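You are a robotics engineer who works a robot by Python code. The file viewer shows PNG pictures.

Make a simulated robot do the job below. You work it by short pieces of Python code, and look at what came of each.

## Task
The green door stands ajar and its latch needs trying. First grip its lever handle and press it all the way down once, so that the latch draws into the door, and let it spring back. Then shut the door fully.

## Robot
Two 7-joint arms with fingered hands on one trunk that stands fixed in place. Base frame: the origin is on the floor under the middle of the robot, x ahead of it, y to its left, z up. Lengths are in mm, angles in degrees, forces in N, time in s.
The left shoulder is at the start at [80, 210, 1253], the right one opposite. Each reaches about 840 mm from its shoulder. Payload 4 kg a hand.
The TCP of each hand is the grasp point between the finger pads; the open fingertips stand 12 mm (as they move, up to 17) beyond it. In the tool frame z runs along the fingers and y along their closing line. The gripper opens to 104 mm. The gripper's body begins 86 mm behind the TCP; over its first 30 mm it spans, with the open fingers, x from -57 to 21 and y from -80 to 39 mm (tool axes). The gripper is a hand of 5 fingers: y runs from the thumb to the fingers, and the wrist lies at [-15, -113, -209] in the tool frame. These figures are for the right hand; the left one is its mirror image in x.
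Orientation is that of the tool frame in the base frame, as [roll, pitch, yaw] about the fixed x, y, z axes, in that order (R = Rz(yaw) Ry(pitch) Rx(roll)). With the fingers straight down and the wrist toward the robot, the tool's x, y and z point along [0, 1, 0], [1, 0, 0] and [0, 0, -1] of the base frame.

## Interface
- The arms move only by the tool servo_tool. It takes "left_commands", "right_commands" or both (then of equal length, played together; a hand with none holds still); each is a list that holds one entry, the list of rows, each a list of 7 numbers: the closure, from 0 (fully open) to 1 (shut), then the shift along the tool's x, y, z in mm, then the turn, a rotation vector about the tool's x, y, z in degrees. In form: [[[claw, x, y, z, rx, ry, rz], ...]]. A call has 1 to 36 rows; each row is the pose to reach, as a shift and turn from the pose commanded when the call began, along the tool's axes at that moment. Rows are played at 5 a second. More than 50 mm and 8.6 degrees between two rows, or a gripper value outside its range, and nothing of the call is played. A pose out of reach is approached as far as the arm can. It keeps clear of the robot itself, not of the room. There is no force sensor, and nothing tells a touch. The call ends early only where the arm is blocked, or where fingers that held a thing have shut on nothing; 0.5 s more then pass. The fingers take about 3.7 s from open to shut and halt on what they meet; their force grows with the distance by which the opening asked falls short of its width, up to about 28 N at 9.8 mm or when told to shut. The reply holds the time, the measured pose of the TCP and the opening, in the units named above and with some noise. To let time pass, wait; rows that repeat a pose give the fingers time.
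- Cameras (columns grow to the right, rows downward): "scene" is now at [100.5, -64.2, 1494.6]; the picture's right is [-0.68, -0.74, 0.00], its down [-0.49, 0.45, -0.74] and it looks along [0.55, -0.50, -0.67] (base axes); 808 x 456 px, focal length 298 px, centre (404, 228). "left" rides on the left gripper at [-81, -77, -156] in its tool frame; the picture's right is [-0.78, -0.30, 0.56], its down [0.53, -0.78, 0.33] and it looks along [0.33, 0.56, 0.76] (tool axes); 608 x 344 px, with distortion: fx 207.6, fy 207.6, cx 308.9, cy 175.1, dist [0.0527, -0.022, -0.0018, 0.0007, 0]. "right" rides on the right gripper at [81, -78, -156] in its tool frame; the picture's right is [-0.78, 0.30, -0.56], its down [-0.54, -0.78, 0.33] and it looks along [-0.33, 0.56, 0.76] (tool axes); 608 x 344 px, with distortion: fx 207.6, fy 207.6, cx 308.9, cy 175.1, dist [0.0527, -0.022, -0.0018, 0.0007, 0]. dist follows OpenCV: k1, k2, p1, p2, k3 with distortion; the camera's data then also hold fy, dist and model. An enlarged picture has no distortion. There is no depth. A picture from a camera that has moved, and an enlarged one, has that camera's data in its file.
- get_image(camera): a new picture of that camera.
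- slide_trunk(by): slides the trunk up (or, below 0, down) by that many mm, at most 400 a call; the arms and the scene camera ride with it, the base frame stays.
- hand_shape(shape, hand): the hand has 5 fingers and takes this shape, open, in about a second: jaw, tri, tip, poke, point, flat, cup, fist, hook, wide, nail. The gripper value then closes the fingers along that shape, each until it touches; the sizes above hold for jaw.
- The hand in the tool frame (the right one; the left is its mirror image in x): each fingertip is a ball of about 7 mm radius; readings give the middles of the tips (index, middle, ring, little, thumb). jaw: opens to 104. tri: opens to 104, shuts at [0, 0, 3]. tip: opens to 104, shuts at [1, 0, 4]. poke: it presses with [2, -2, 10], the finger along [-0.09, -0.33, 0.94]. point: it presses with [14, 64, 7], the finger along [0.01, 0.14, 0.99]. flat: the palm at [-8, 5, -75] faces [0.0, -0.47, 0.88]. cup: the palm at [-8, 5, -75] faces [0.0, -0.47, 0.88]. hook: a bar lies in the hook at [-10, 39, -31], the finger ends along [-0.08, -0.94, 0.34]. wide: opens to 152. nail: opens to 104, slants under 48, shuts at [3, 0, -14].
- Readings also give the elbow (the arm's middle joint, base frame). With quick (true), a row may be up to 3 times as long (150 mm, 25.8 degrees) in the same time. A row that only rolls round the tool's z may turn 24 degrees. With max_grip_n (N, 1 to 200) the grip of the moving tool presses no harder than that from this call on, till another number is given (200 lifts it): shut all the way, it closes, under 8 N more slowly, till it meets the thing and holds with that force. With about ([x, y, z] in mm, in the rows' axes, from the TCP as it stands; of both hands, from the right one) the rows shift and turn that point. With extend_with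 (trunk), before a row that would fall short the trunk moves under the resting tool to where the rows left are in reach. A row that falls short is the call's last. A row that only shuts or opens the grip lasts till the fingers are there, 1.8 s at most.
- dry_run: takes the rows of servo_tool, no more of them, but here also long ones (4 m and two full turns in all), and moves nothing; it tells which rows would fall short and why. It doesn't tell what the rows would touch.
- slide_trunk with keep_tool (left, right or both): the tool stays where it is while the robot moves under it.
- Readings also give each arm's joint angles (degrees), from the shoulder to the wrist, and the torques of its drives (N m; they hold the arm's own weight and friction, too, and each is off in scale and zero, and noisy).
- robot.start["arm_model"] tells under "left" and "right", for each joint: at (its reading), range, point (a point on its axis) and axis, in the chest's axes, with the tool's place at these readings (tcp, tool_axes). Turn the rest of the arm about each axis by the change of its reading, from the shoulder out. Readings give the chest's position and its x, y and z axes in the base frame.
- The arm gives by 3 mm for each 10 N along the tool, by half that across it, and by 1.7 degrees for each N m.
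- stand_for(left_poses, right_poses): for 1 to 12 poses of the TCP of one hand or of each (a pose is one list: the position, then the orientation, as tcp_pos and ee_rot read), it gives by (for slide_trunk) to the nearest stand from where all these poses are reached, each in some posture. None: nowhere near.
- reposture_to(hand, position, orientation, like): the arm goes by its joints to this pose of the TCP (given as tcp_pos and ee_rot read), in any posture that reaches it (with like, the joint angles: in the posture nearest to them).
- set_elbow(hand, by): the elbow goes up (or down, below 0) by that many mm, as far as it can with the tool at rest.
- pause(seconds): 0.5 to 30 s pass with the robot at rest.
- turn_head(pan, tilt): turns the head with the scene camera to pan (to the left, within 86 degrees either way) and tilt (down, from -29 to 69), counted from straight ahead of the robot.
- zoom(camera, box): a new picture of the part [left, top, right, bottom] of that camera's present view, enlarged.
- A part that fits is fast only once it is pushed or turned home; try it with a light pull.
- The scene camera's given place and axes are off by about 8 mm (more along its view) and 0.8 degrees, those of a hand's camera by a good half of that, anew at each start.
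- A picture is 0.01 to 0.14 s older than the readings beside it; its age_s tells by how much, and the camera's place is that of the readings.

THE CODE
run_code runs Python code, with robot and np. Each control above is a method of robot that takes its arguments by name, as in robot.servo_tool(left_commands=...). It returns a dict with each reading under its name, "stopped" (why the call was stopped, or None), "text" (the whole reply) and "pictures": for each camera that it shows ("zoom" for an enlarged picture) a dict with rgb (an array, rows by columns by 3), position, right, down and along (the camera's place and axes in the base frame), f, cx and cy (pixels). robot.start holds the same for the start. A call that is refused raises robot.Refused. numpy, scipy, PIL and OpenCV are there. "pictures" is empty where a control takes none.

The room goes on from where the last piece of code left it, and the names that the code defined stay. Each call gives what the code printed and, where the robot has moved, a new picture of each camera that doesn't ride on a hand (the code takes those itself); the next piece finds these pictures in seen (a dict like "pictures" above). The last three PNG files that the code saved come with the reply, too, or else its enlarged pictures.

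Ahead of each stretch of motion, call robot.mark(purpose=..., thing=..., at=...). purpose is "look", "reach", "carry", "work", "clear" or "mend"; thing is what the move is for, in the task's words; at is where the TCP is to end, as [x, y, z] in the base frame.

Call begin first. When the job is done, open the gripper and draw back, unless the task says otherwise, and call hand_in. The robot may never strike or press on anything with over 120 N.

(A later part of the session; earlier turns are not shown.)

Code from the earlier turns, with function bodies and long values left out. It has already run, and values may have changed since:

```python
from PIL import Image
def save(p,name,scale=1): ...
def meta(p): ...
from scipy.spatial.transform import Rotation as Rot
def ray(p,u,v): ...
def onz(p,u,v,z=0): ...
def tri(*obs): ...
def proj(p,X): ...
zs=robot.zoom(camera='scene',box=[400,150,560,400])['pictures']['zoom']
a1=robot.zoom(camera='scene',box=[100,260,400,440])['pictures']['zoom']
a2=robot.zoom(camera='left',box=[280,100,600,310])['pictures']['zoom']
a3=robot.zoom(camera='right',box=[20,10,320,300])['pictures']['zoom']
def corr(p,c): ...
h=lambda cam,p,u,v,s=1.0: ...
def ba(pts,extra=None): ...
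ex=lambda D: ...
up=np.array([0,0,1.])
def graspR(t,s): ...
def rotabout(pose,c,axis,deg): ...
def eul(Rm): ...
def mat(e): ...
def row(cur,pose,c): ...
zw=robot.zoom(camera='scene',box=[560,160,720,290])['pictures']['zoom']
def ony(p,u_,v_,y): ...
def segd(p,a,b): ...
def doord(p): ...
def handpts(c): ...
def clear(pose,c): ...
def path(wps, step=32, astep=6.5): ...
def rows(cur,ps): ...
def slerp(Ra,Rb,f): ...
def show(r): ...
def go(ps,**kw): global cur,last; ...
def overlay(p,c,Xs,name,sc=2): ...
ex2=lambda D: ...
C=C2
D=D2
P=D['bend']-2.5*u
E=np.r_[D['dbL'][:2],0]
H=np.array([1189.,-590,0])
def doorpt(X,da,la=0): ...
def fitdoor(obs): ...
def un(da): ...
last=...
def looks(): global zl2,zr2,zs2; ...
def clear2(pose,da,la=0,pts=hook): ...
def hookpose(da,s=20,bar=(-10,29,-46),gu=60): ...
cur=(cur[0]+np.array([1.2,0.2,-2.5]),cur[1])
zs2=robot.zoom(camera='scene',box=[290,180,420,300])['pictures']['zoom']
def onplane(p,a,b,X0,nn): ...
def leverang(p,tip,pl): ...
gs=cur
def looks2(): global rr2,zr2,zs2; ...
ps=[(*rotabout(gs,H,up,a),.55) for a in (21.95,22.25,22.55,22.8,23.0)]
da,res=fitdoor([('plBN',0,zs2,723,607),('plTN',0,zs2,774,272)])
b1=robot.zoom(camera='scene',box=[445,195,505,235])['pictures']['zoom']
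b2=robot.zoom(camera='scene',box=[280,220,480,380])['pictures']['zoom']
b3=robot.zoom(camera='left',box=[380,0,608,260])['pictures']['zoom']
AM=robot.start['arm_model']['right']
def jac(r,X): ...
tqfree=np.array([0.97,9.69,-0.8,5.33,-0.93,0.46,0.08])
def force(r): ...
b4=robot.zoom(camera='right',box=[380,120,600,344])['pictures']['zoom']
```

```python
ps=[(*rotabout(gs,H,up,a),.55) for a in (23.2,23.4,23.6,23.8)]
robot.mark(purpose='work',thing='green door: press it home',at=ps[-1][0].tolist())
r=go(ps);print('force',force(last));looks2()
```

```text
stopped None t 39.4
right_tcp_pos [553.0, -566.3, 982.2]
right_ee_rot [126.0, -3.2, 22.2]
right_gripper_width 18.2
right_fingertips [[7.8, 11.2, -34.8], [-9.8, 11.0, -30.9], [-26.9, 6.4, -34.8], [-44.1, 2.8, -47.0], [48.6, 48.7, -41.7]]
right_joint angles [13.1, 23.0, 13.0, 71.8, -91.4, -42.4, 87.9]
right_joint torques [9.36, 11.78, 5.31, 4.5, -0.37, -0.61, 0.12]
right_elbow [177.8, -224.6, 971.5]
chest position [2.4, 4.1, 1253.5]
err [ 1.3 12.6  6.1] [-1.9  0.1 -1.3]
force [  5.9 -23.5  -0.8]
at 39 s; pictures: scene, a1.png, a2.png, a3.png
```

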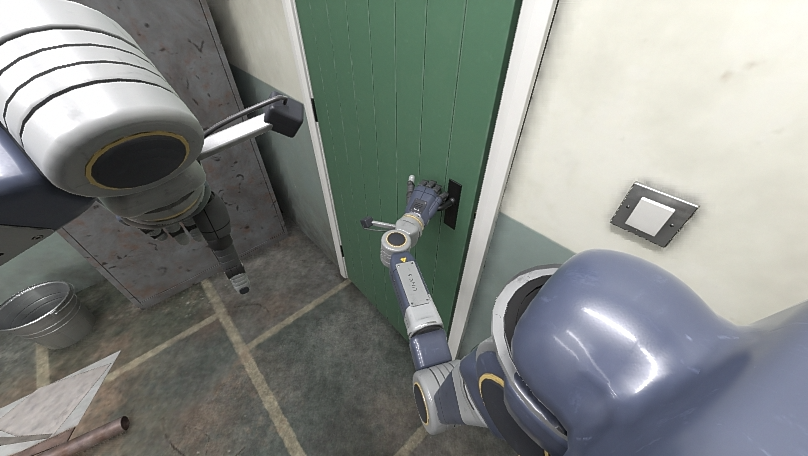

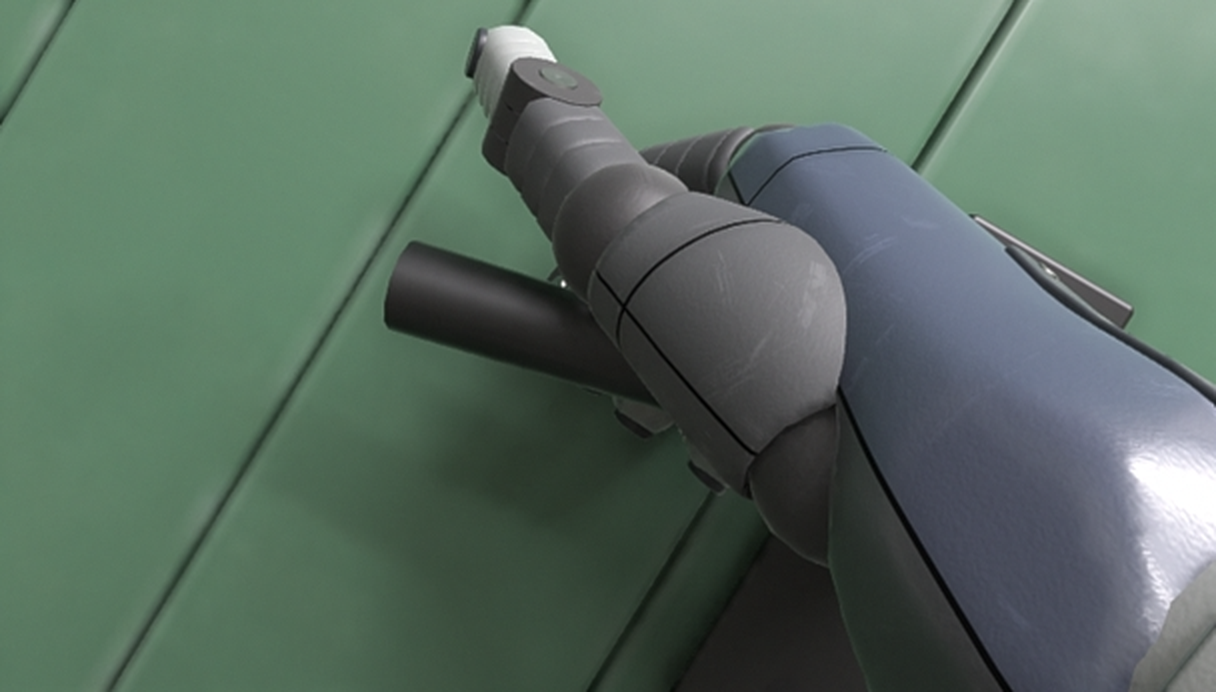

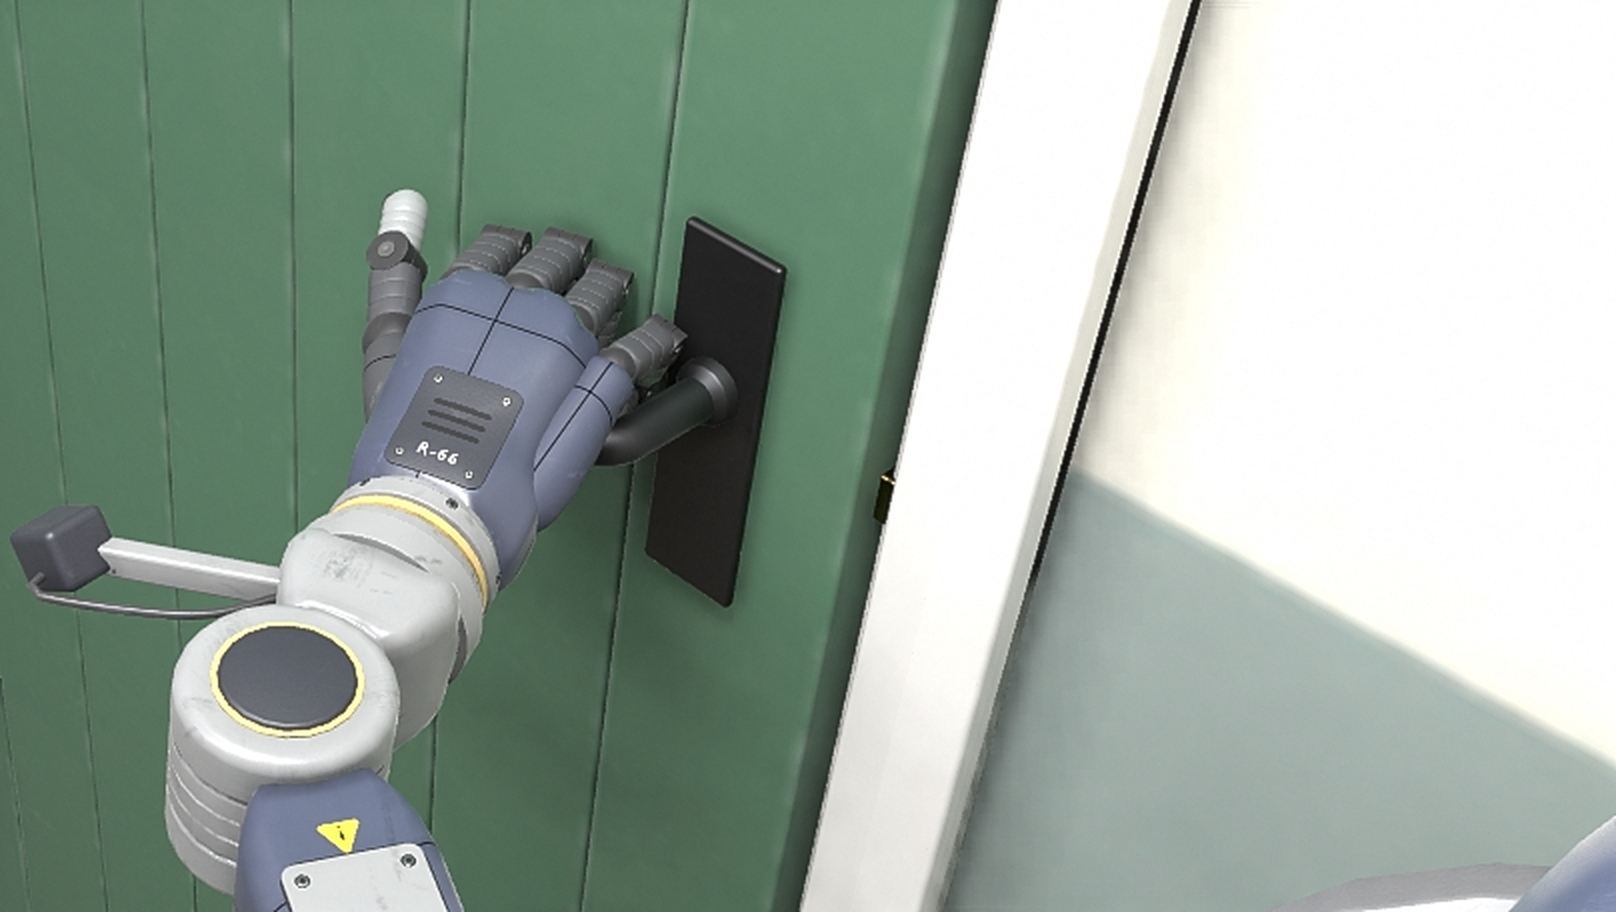

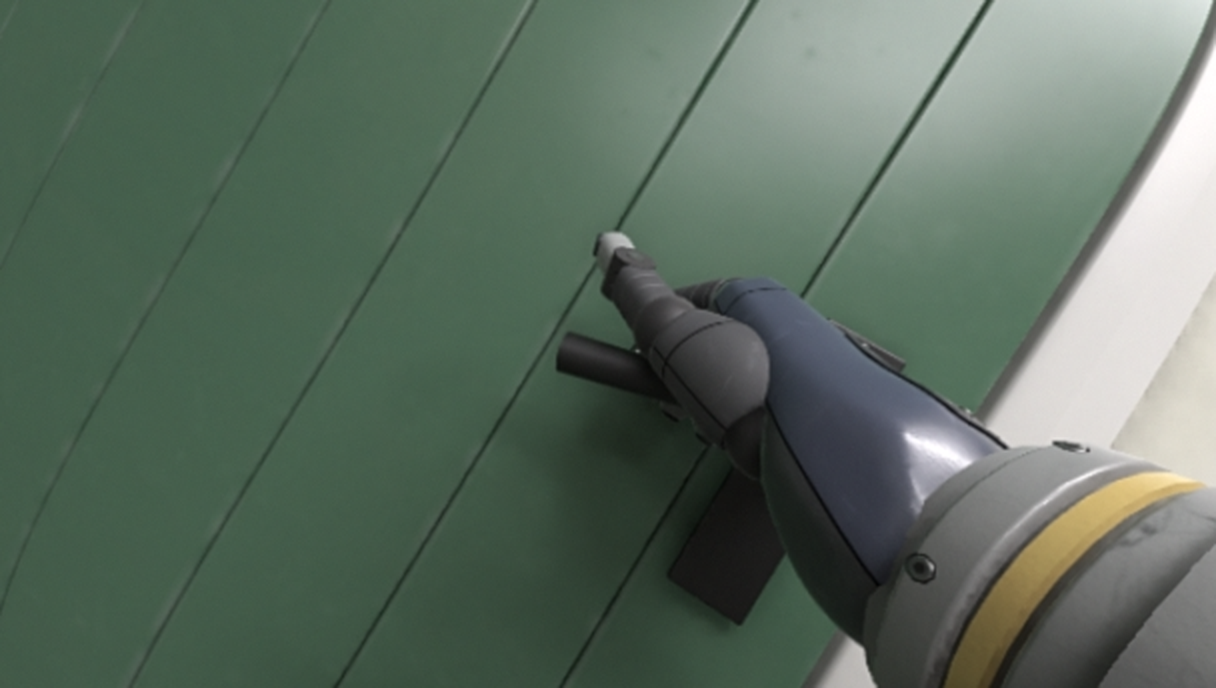

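```python
da,res=fitdoor([('plBN',0,zs2,729,604),('plTN',0,zs2,781,270)]);print(da,res,doorpt(E,da))
u1,n1=un(da);P1=doorpt(P,da)
la=leverang(zr2,(403,286),(744,712))[0] if False else None
T=onplane(corr(zr2,C[2]),403/2,286/2,doorpt(D['tip'],da),n1)-P1;la=np.degrees(np.arctan2(-T[2],T@u1))-2.1;print('lever',la)
meas=(np.array(last['right_tcp_pos']),mat(last['right_ee_rot']))
print([clear2(meas,da,la,[(q,7.5)]) for q in last['right_fingertips']])
ps=[(*rotabout(gs,H,up,a),c) for a,c in [(23.8,.49),(23.8,.43),(23.85,.37),(23.95,.31),(24.05,.25),(24.15,.25),(24.2,.25)]]
robot.mark(purpose='work',thing='green door: press it home',at=ps[-1][0].tolist())
r=go(ps);print('force',force(last));looks2()
```

```text
23.8722622680738 [-0.2 -0.7  0.2  0.7] [ 414.  -583.4    0. ]
lever 7.719673177065712
[(1, 35), (13, 25), (16, 24), (8, 28), (34, 35)]
stopped None t 41.3
right_tcp_pos [555.0, -564.0, 978.0]
right_ee_rot [126.3, -3.3, 23.7]
right_gripper_width 29.5
right_fingertips [[7.5, 19.4, -24.4], [-10.1, 20.5, -18.3], [-26.5, 16.4, -24.0], [-45.4, 11.0, -37.3], [48.6, 48.7, -41.7]]
right_joint angles [13.7, 22.4, 12.8, 71.8, -91.4, -40.6, 88.4]
right_joint torques [14.23, 17.51, 8.25, 9.28, -2.35, -1.52, 0.13]
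right_elbow [175.0, -229.8, 969.8]
chest position [4.3, 6.2, 1252.3]
err [ 3.4 19.4  1.9] [-1.6  0.1 -0.2]
force [  4.8 -33.6   9.6]
at 41 s; pictures: scene, a1.png, a2.png, a3.png
```

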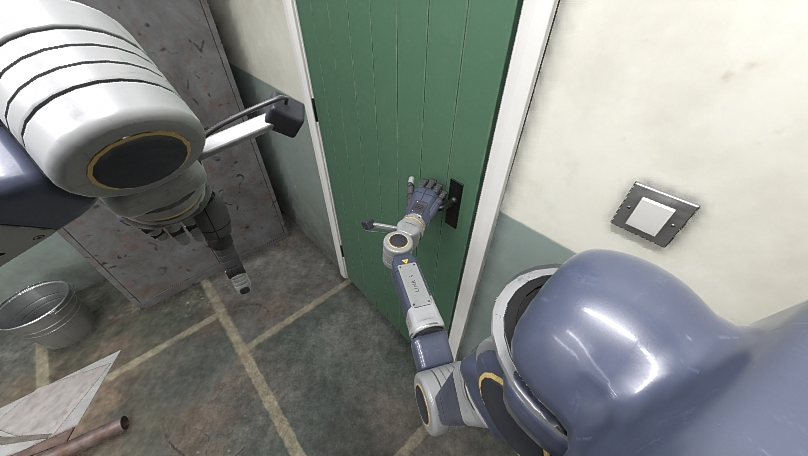

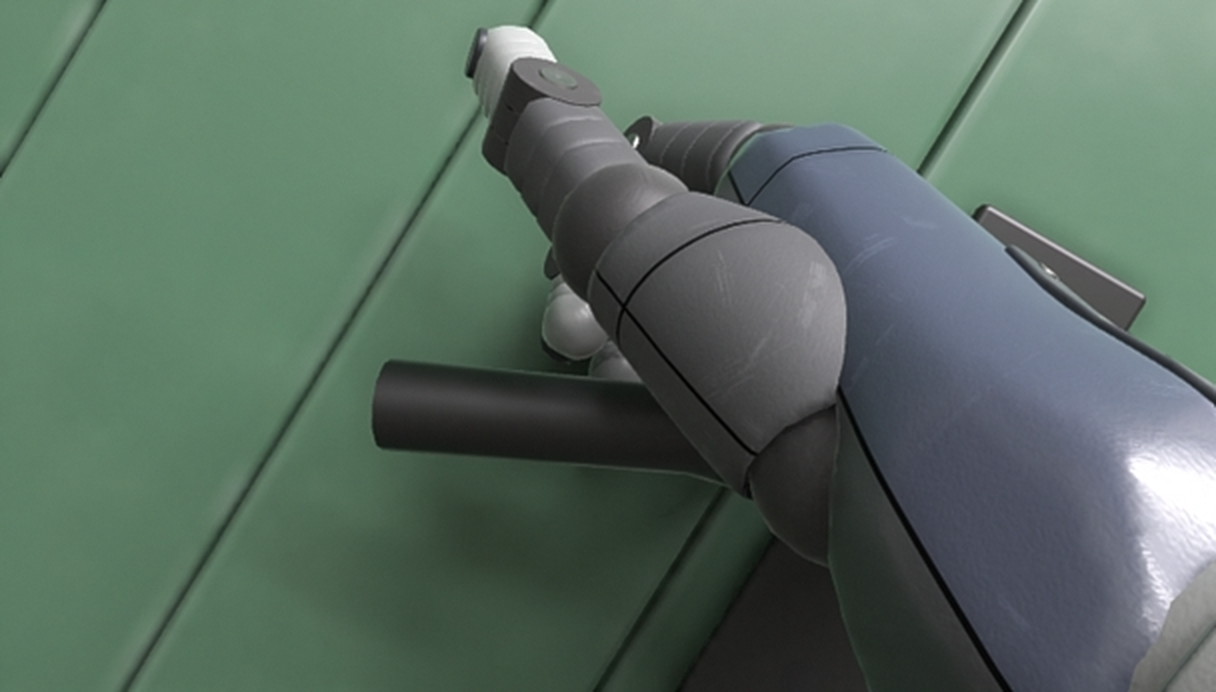

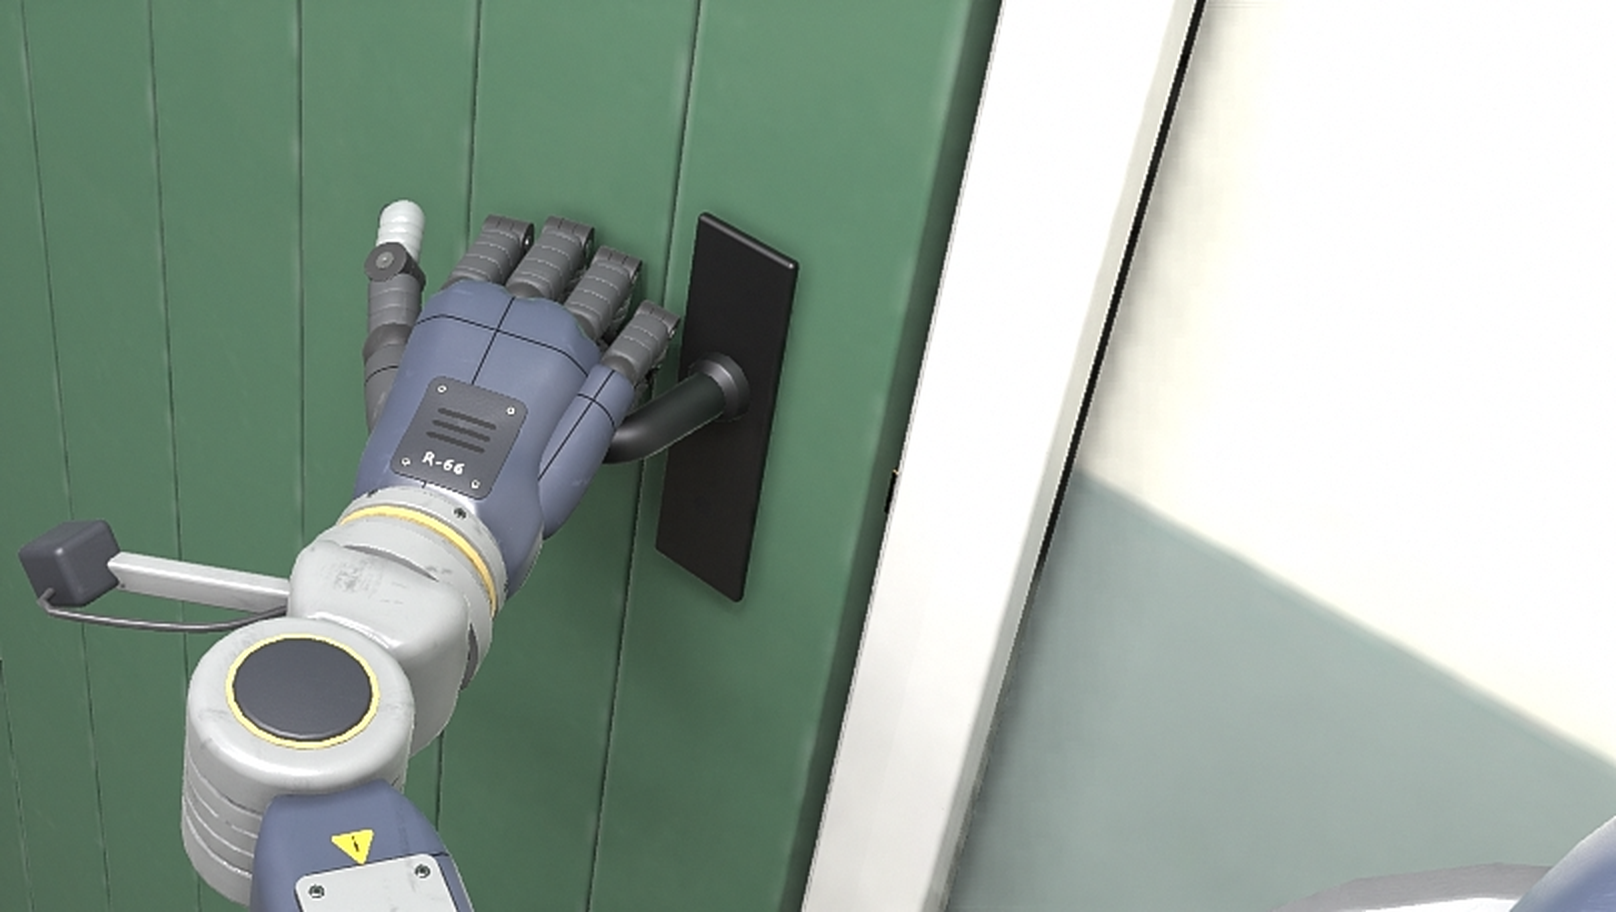

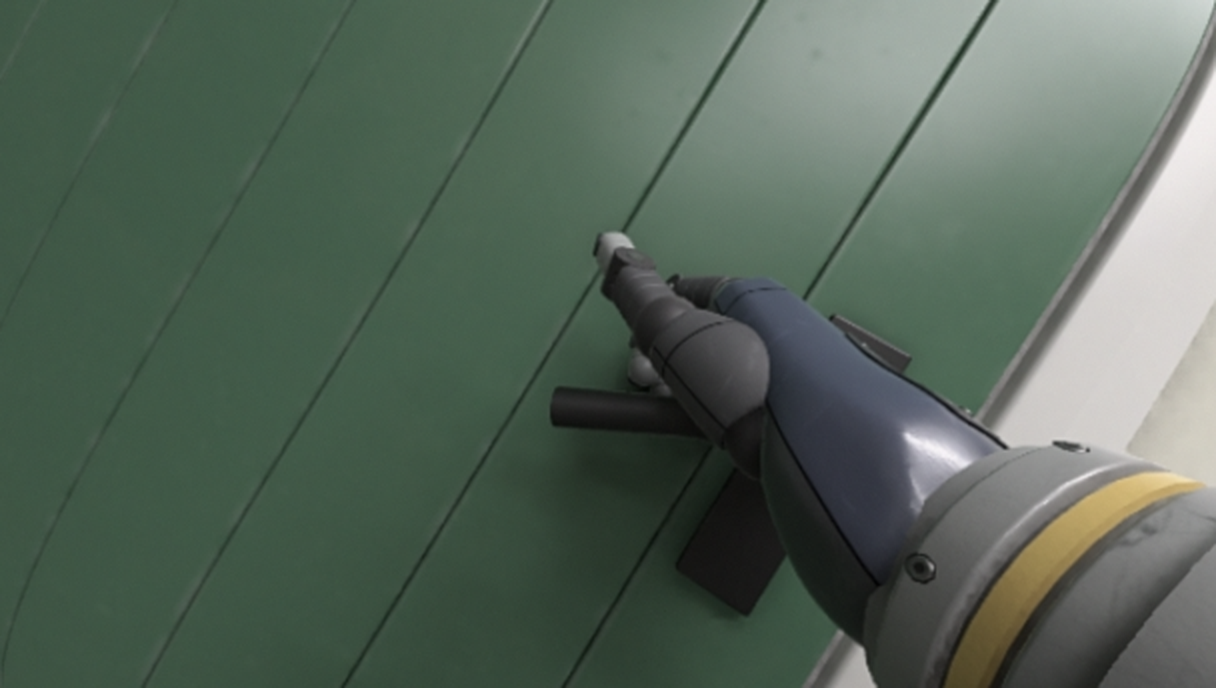

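```python
def state(bn,tn,tip):
    global da,u1,n1,P1
    da,res=fitdoor([('plBN',0,zs2,*bn),('plTN',0,zs2,*tn)]);u1,n1=un(da);P1=doorpt(P,da)
    T=onplane(corr(zr2,C[2]),tip[0]/2,tip[1]/2,doorpt(D['tip'],da),n1)-P1
    print('door',round(da,2),doorpt(E,da),'lever',round(np.degrees(np.arctan2(-T[2],T@u1))-2.1,1))
state((738,599),(792,266),(388,405))
ps=[(*rotabout(gs,H,up,a),.25) for a in (24.35,24.5,24.65,24.8,24.9)]
robot.mark(purpose='work',thing='green door: press it home',at=ps[-1][0].tolist())
r=go(ps);print('force',force(last));looks2()
```

```text
door 24.16 [ 413.9 -587.3    0. ] lever 20.4
stopped None t 42.8
right_tcp_pos [553.8, -572.2, 980.4]
right_ee_rot [125.6, -3.1, 24.4]
right_gripper_width 30.9
right_fingertips [[7.5, 19.4, -24.4], [-9.8, 25.0, -16.7], [-26.9, 19.8, -21.2], [-45.4, 11.0, -37.3], [48.6, 48.7, -41.7]]
right_joint angles [15.1, 22.6, 12.7, 71.4, -92.2, -38.5, 89.1]
right_joint torques [13.52, 15.74, 9.3, 8.11, -1.35, -1.99, 0.16]
right_elbow [175.5, -231.4, 968.0]
chest position [3.8, 5.8, 1253.8]
err [ 2.2 18.9  4.3] [-2.3 -0.  -0.2]
force [  2.8 -31.9   6.5]
at 43 s; pictures: scene, a1.png, a2.png, a3.png
```

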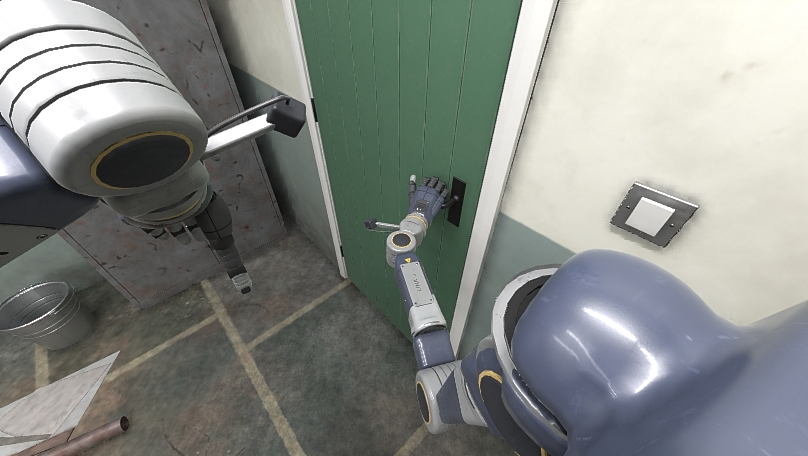

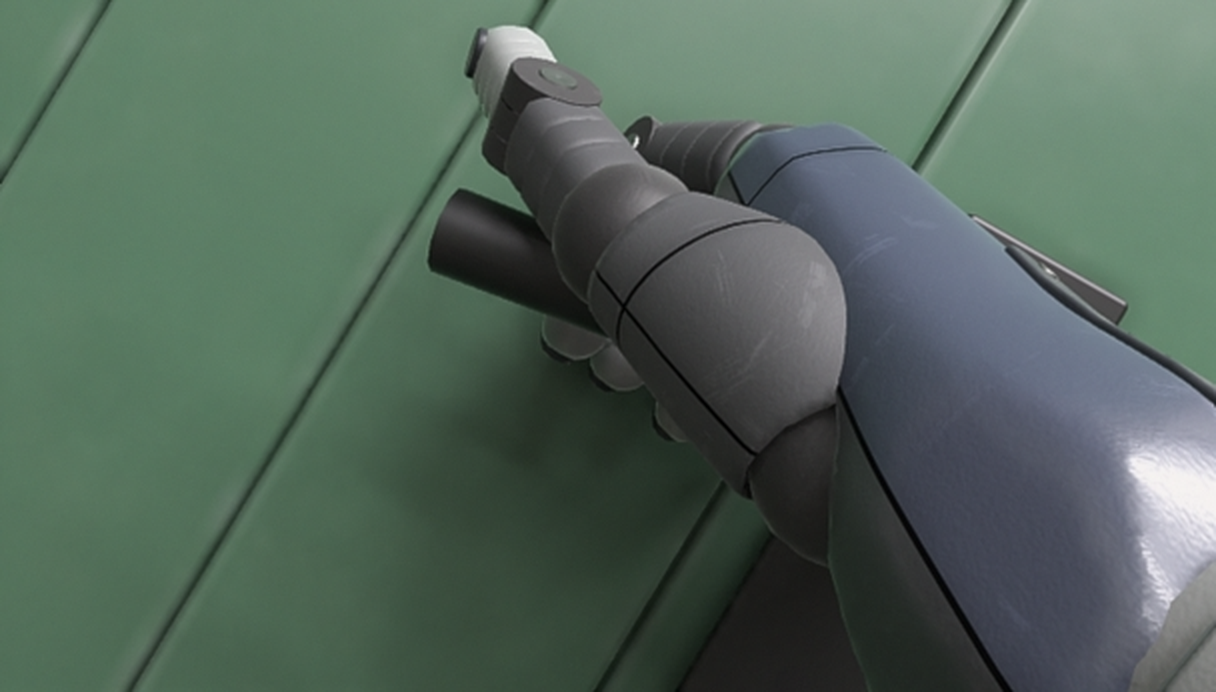

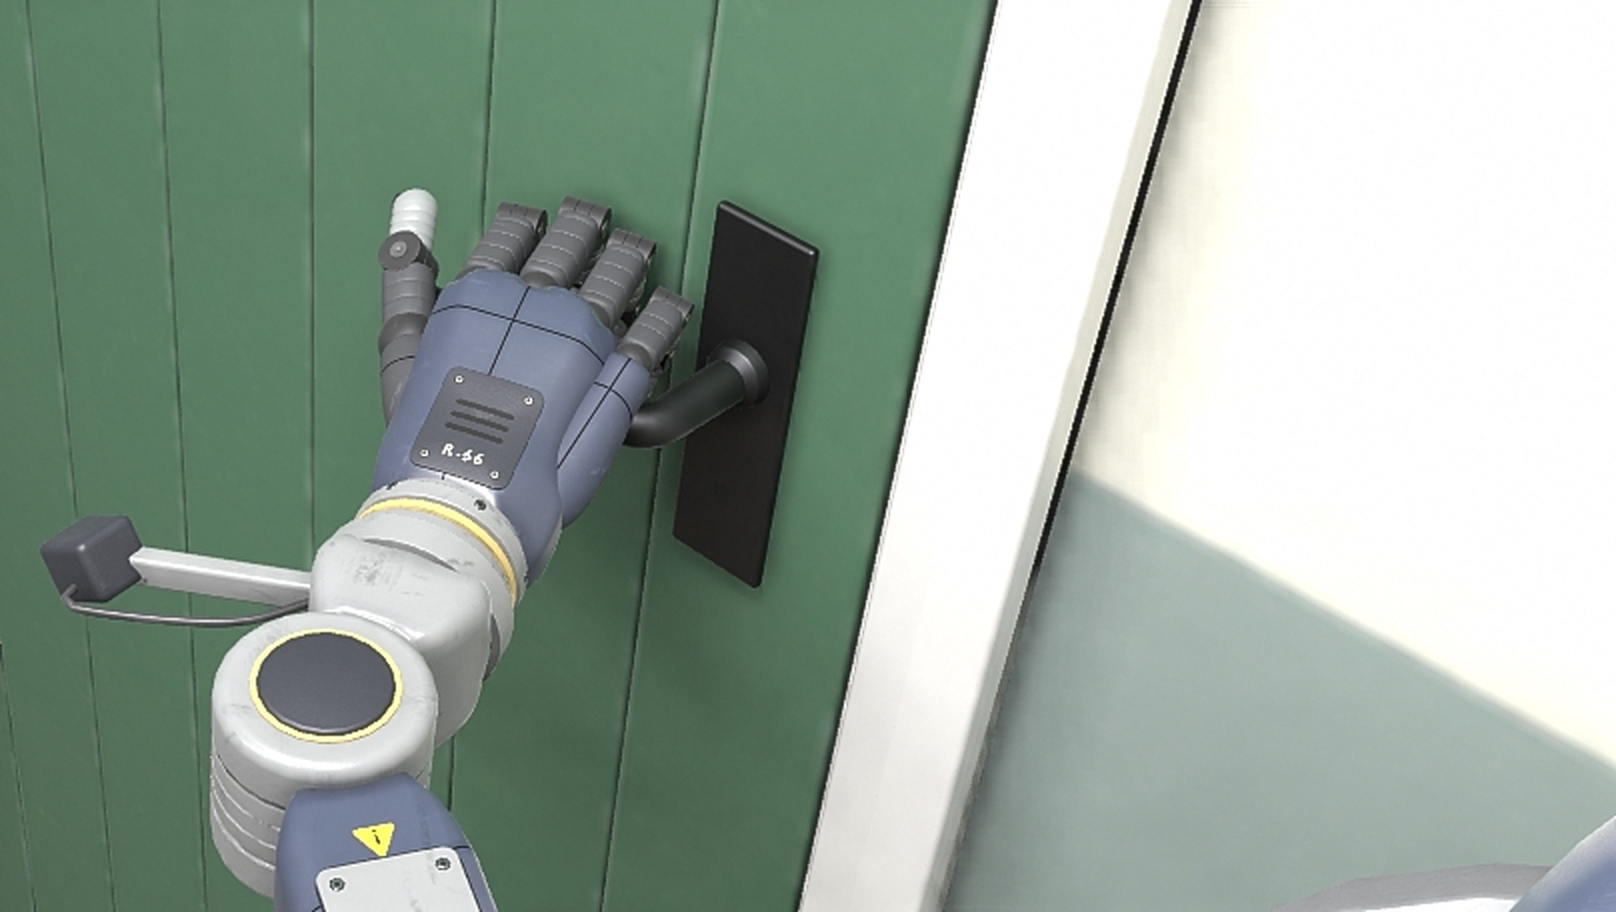

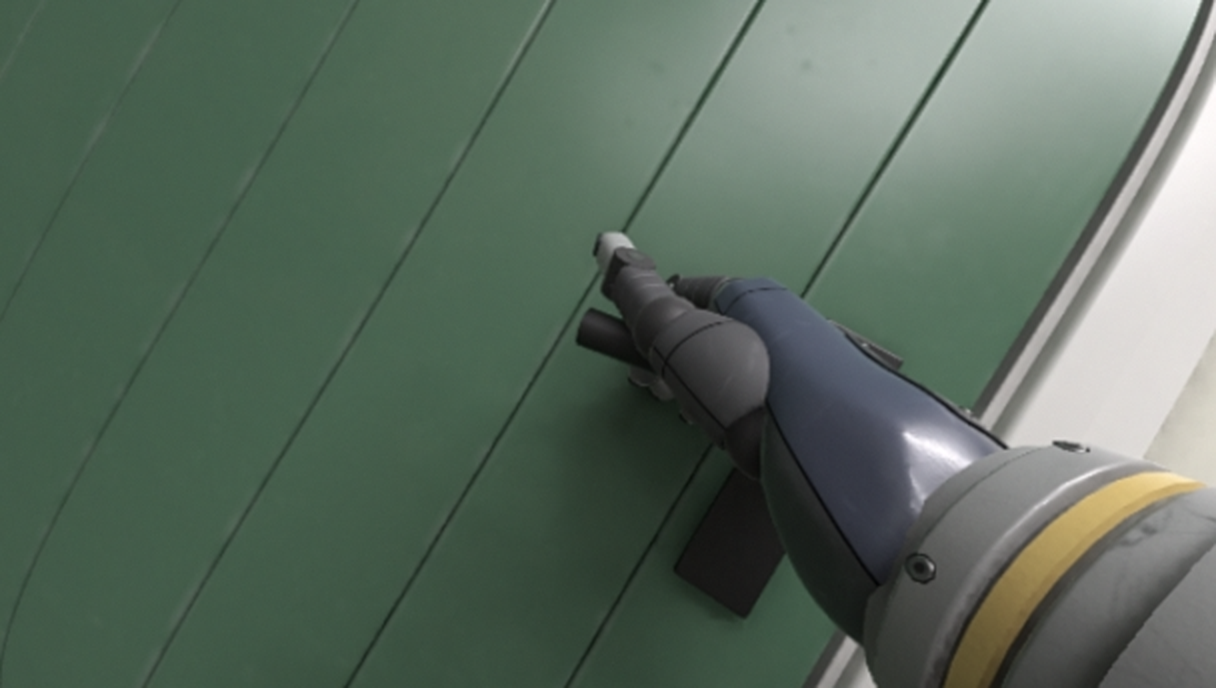

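```python
state((756,586),(813,252),(446,228))
meas=(np.array(last['right_tcp_pos']),mat(last['right_ee_rot']))
idx=[([7.5,19.4,-24.4],7.5),([8.5,29,-22],8),([-45.4,11,-37.3],7.5),([-46,20,-35],8)]
for b in range(24,52,3): print(b,[clear2((cur[0]+b*n1,cur[1]),da,0,[q])[0] for q in idx],clear2((cur[0]+b*n1,cur[1]),da))
print(cur[0],hookpose(da)[0])
```

```text
door 25.16 [ 414.  -600.9    0. ] lever 1.2
24 [6, 8, 13, 13] (4, -3)
27 [4, 5, 13, 12] (6, 0)
30 [2, 2, 11, 12] (9, 3)
33 [0, 0, 8, 11] (7, 6)
36 [-1, -3, 6, 8] (4, 9)
39 [-1, -5, 5, 5] (1, 12)
42 [-1, -7, 3, 3] (-1, 15)
45 [-1, -8, 2, 1] (-4, 18)
48 [1, -8, 2, -1] (-6, 21)
51 [2, -7, 2, -3] (-8, 24)
[ 551.6 -591.1  976.1] [ 549.4 -552.8  970.2]
at 43 s; pictures: none, as the robot has not moved
```

```python
gp=cur;da_shut=da
ps=[(gp[0]+b*n1,gp[1],.25) for b in (4,11,19,26,32,36,39,41)]
robot.mark(purpose='work',thing='green door: try with a light pull that it is latched',at=ps[-1][0].tolist())
r=go(ps);print('force',force(last));looks2()
```

```text
stopped None t 44.9
right_tcp_pos [551.6, -550.9, 972.9]
right_ee_rot [128.0, -4.2, 24.3]
right_gripper_width 30.2
right_fingertips [[7.0, 20.6, -23.1], [-9.7, 23.3, -18.6], [-28.0, 17.7, -22.6], [-45.4, 11.0, -37.3], [48.6, 48.7, -41.7]]
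right_joint angles [11.3, 20.3, 12.9, 75.9, -86.8, -42.1, 84.8]
right_joint torques [-0.95, 9.8, -1.63, 6.2, -0.81, 0.57, -0.05]
right_elbow [163.3, -218.8, 965.7]
chest position [4.6, -1.4, 1253.3]
err [ 0.1 -0.8 -3.2] [ 0.3 -0.  -0.1]
force [-2.   5.   1.4]
at 45 s; pictures: scene, a1.png, a2.png, a3.png
```

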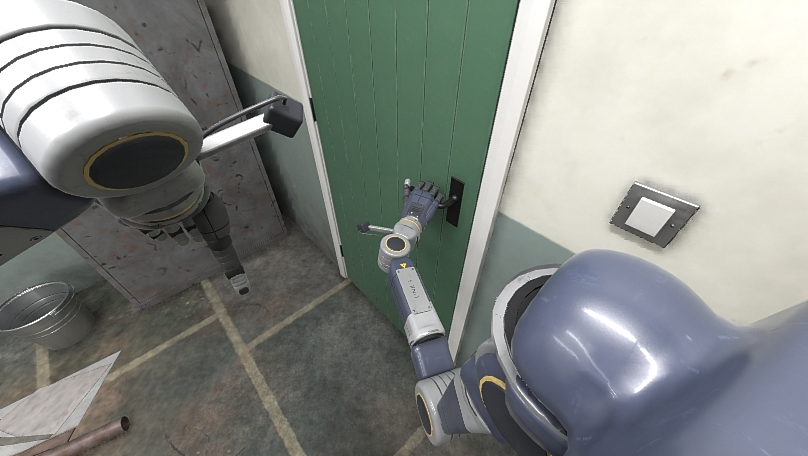

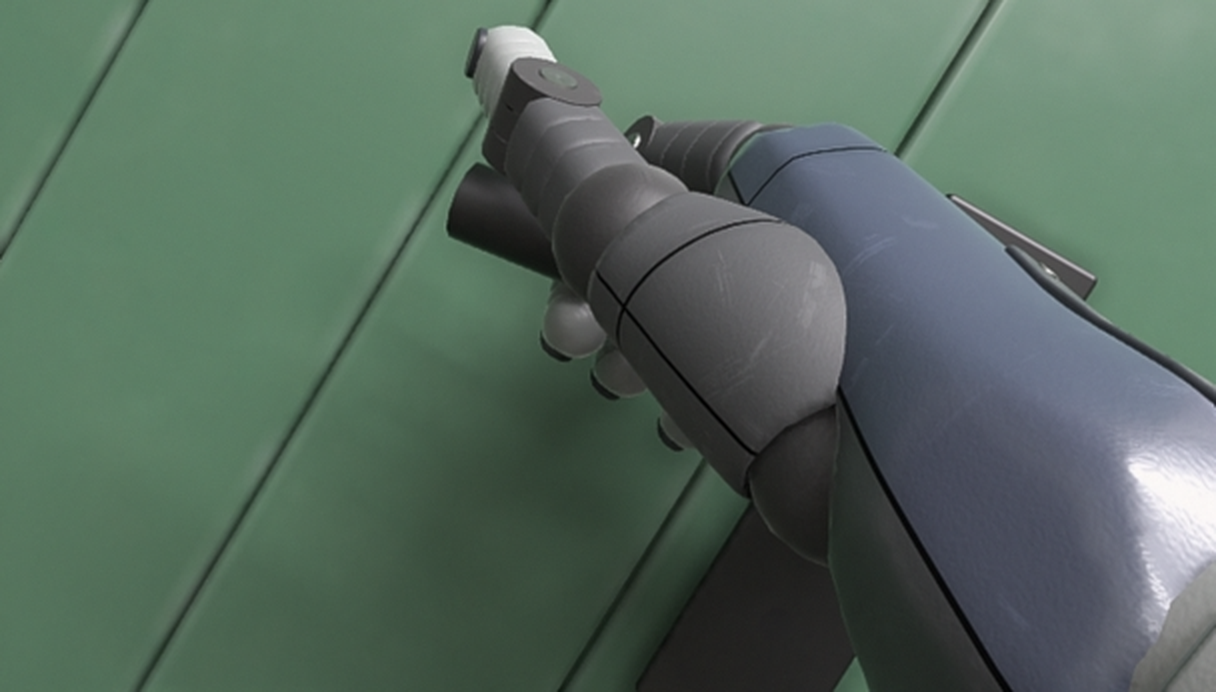

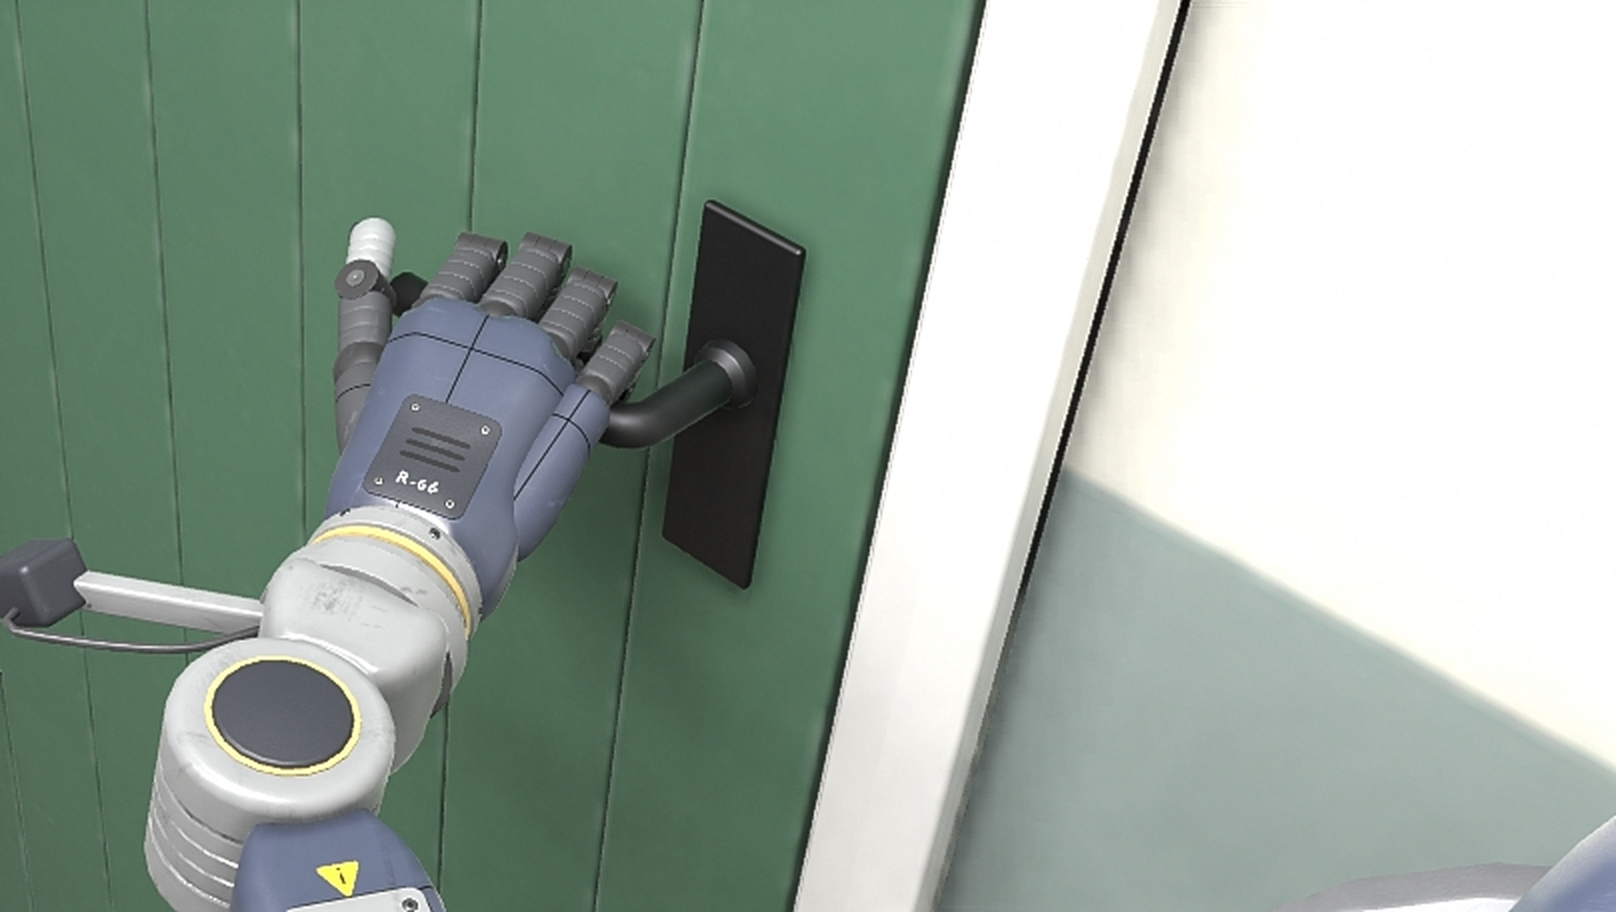

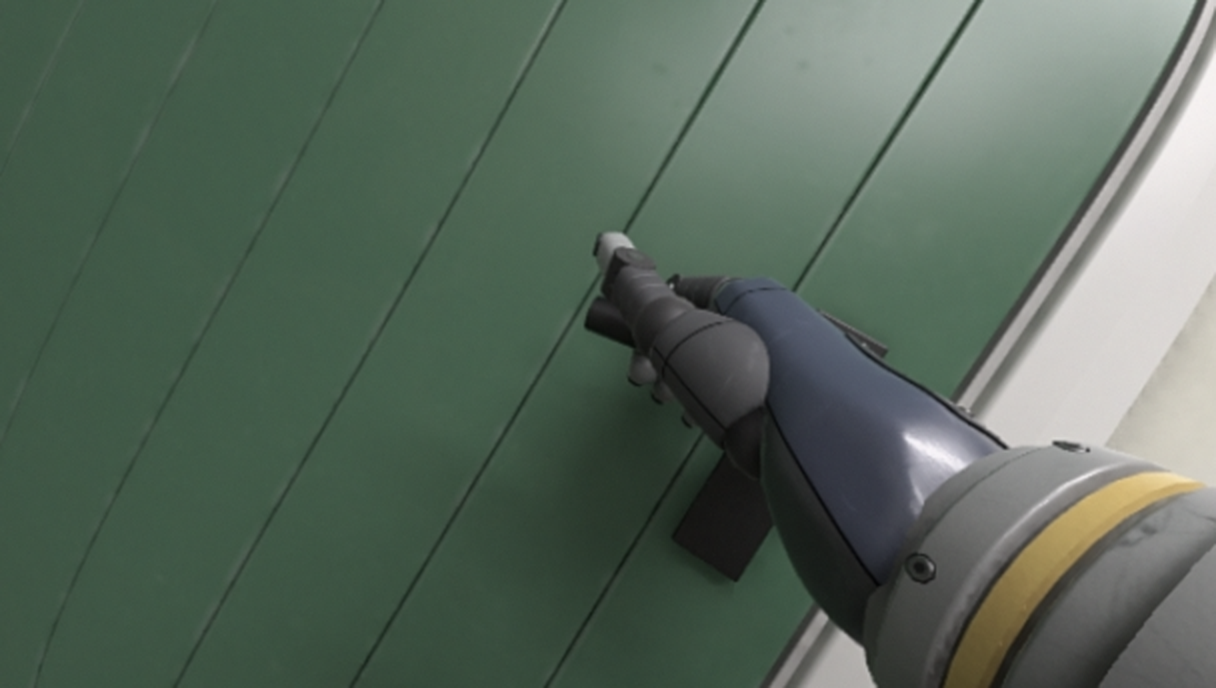

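```python
state((745,587),(800,252),(466,201))
b0=gp[0]+35*n1
ps=[(cur[0]-3*n1,cur[1],.17),(cur[0]-5*n1,cur[1],.1),(b0,cur[1],0.03),(b0+1*up,cur[1],0)]
ps+=path([(b0+1*up,cur[1],0),(b0+30*up,cur[1],0),(b0+48*up+22*n1,cur[1],0),(b0+60*up+135*n1-30*u1,cur[1],0)],step=18)
print([clear2(p[:2],da) for p in ps])
dr=robot.dry_run(right_commands=[rows(cur,ps)])['text'];print(dr)
if dr.startswith('every row'):
    robot.mark(purpose='clear',thing='lever handle of the green door',at=ps[-1][0].tolist())
    r=go(ps);looks2()
    b2=robot.zoom(camera='scene',box=[280,220,480,380])['pictures']['zoom'];save(b2,'a1.png',2)
    zw2=robot.zoom(camera='scene',box=[560,160,720,290])['pictures']['zoom']
    Image.fromarray(np.vstack([zw['rgb'],zw2['rgb']]).astype('uint8')).save('a3.png')
```

```text
door 24.96 [ 414.  -598.1    0. ] lever 1.4
[(4, 9), (6, 7), (7, 6), (7, 6), (6, 6), (10, 6), (19, 8), (23, 24), (22, 39), (25, 54), (33, 70), (44, 86), (58, 103), (73, 121), (85, 134), (91, 141)]
every row is in reach
right fingertips at the last pose, as now bent (base frame): [[524.0, -415.0, 1067.0], [511.0, -426.0, 1064.0], [492.0, -427.0, 1062.0], [470.0, -421.0, 1064.0], [561.0, -400.0, 1104.0]]
stopped None t 49.1
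right_tcp_pos [523.2, -421.6, 1036.5]
right_ee_rot [127.7, -4.2, 24.4]
right_gripper_width 40.2
right_fingertips [[7.7, 32.9, -17.4], [-10.4, 36.5, -9.9], [-28.6, 31.5, -15.9], [-46.9, 21.4, -29.8], [48.6, 48.7, -41.7]]
right_joint angles [-4.9, 13.3, 6.6, 96.0, -81.6, -65.2, 72.7]
right_joint torques [0.15, 8.67, -0.33, 4.88, -1.15, 0.71, -0.07]
right_elbow [131.1, -203.6, 958.0]
chest position [3.0, -0.5, 1253.5]
err [ 1.5 -0.5  0.4] [ 0.  -0.2 -0.1]
at 49 s; pictures: scene, a2.png, a1.png, a3.png
```

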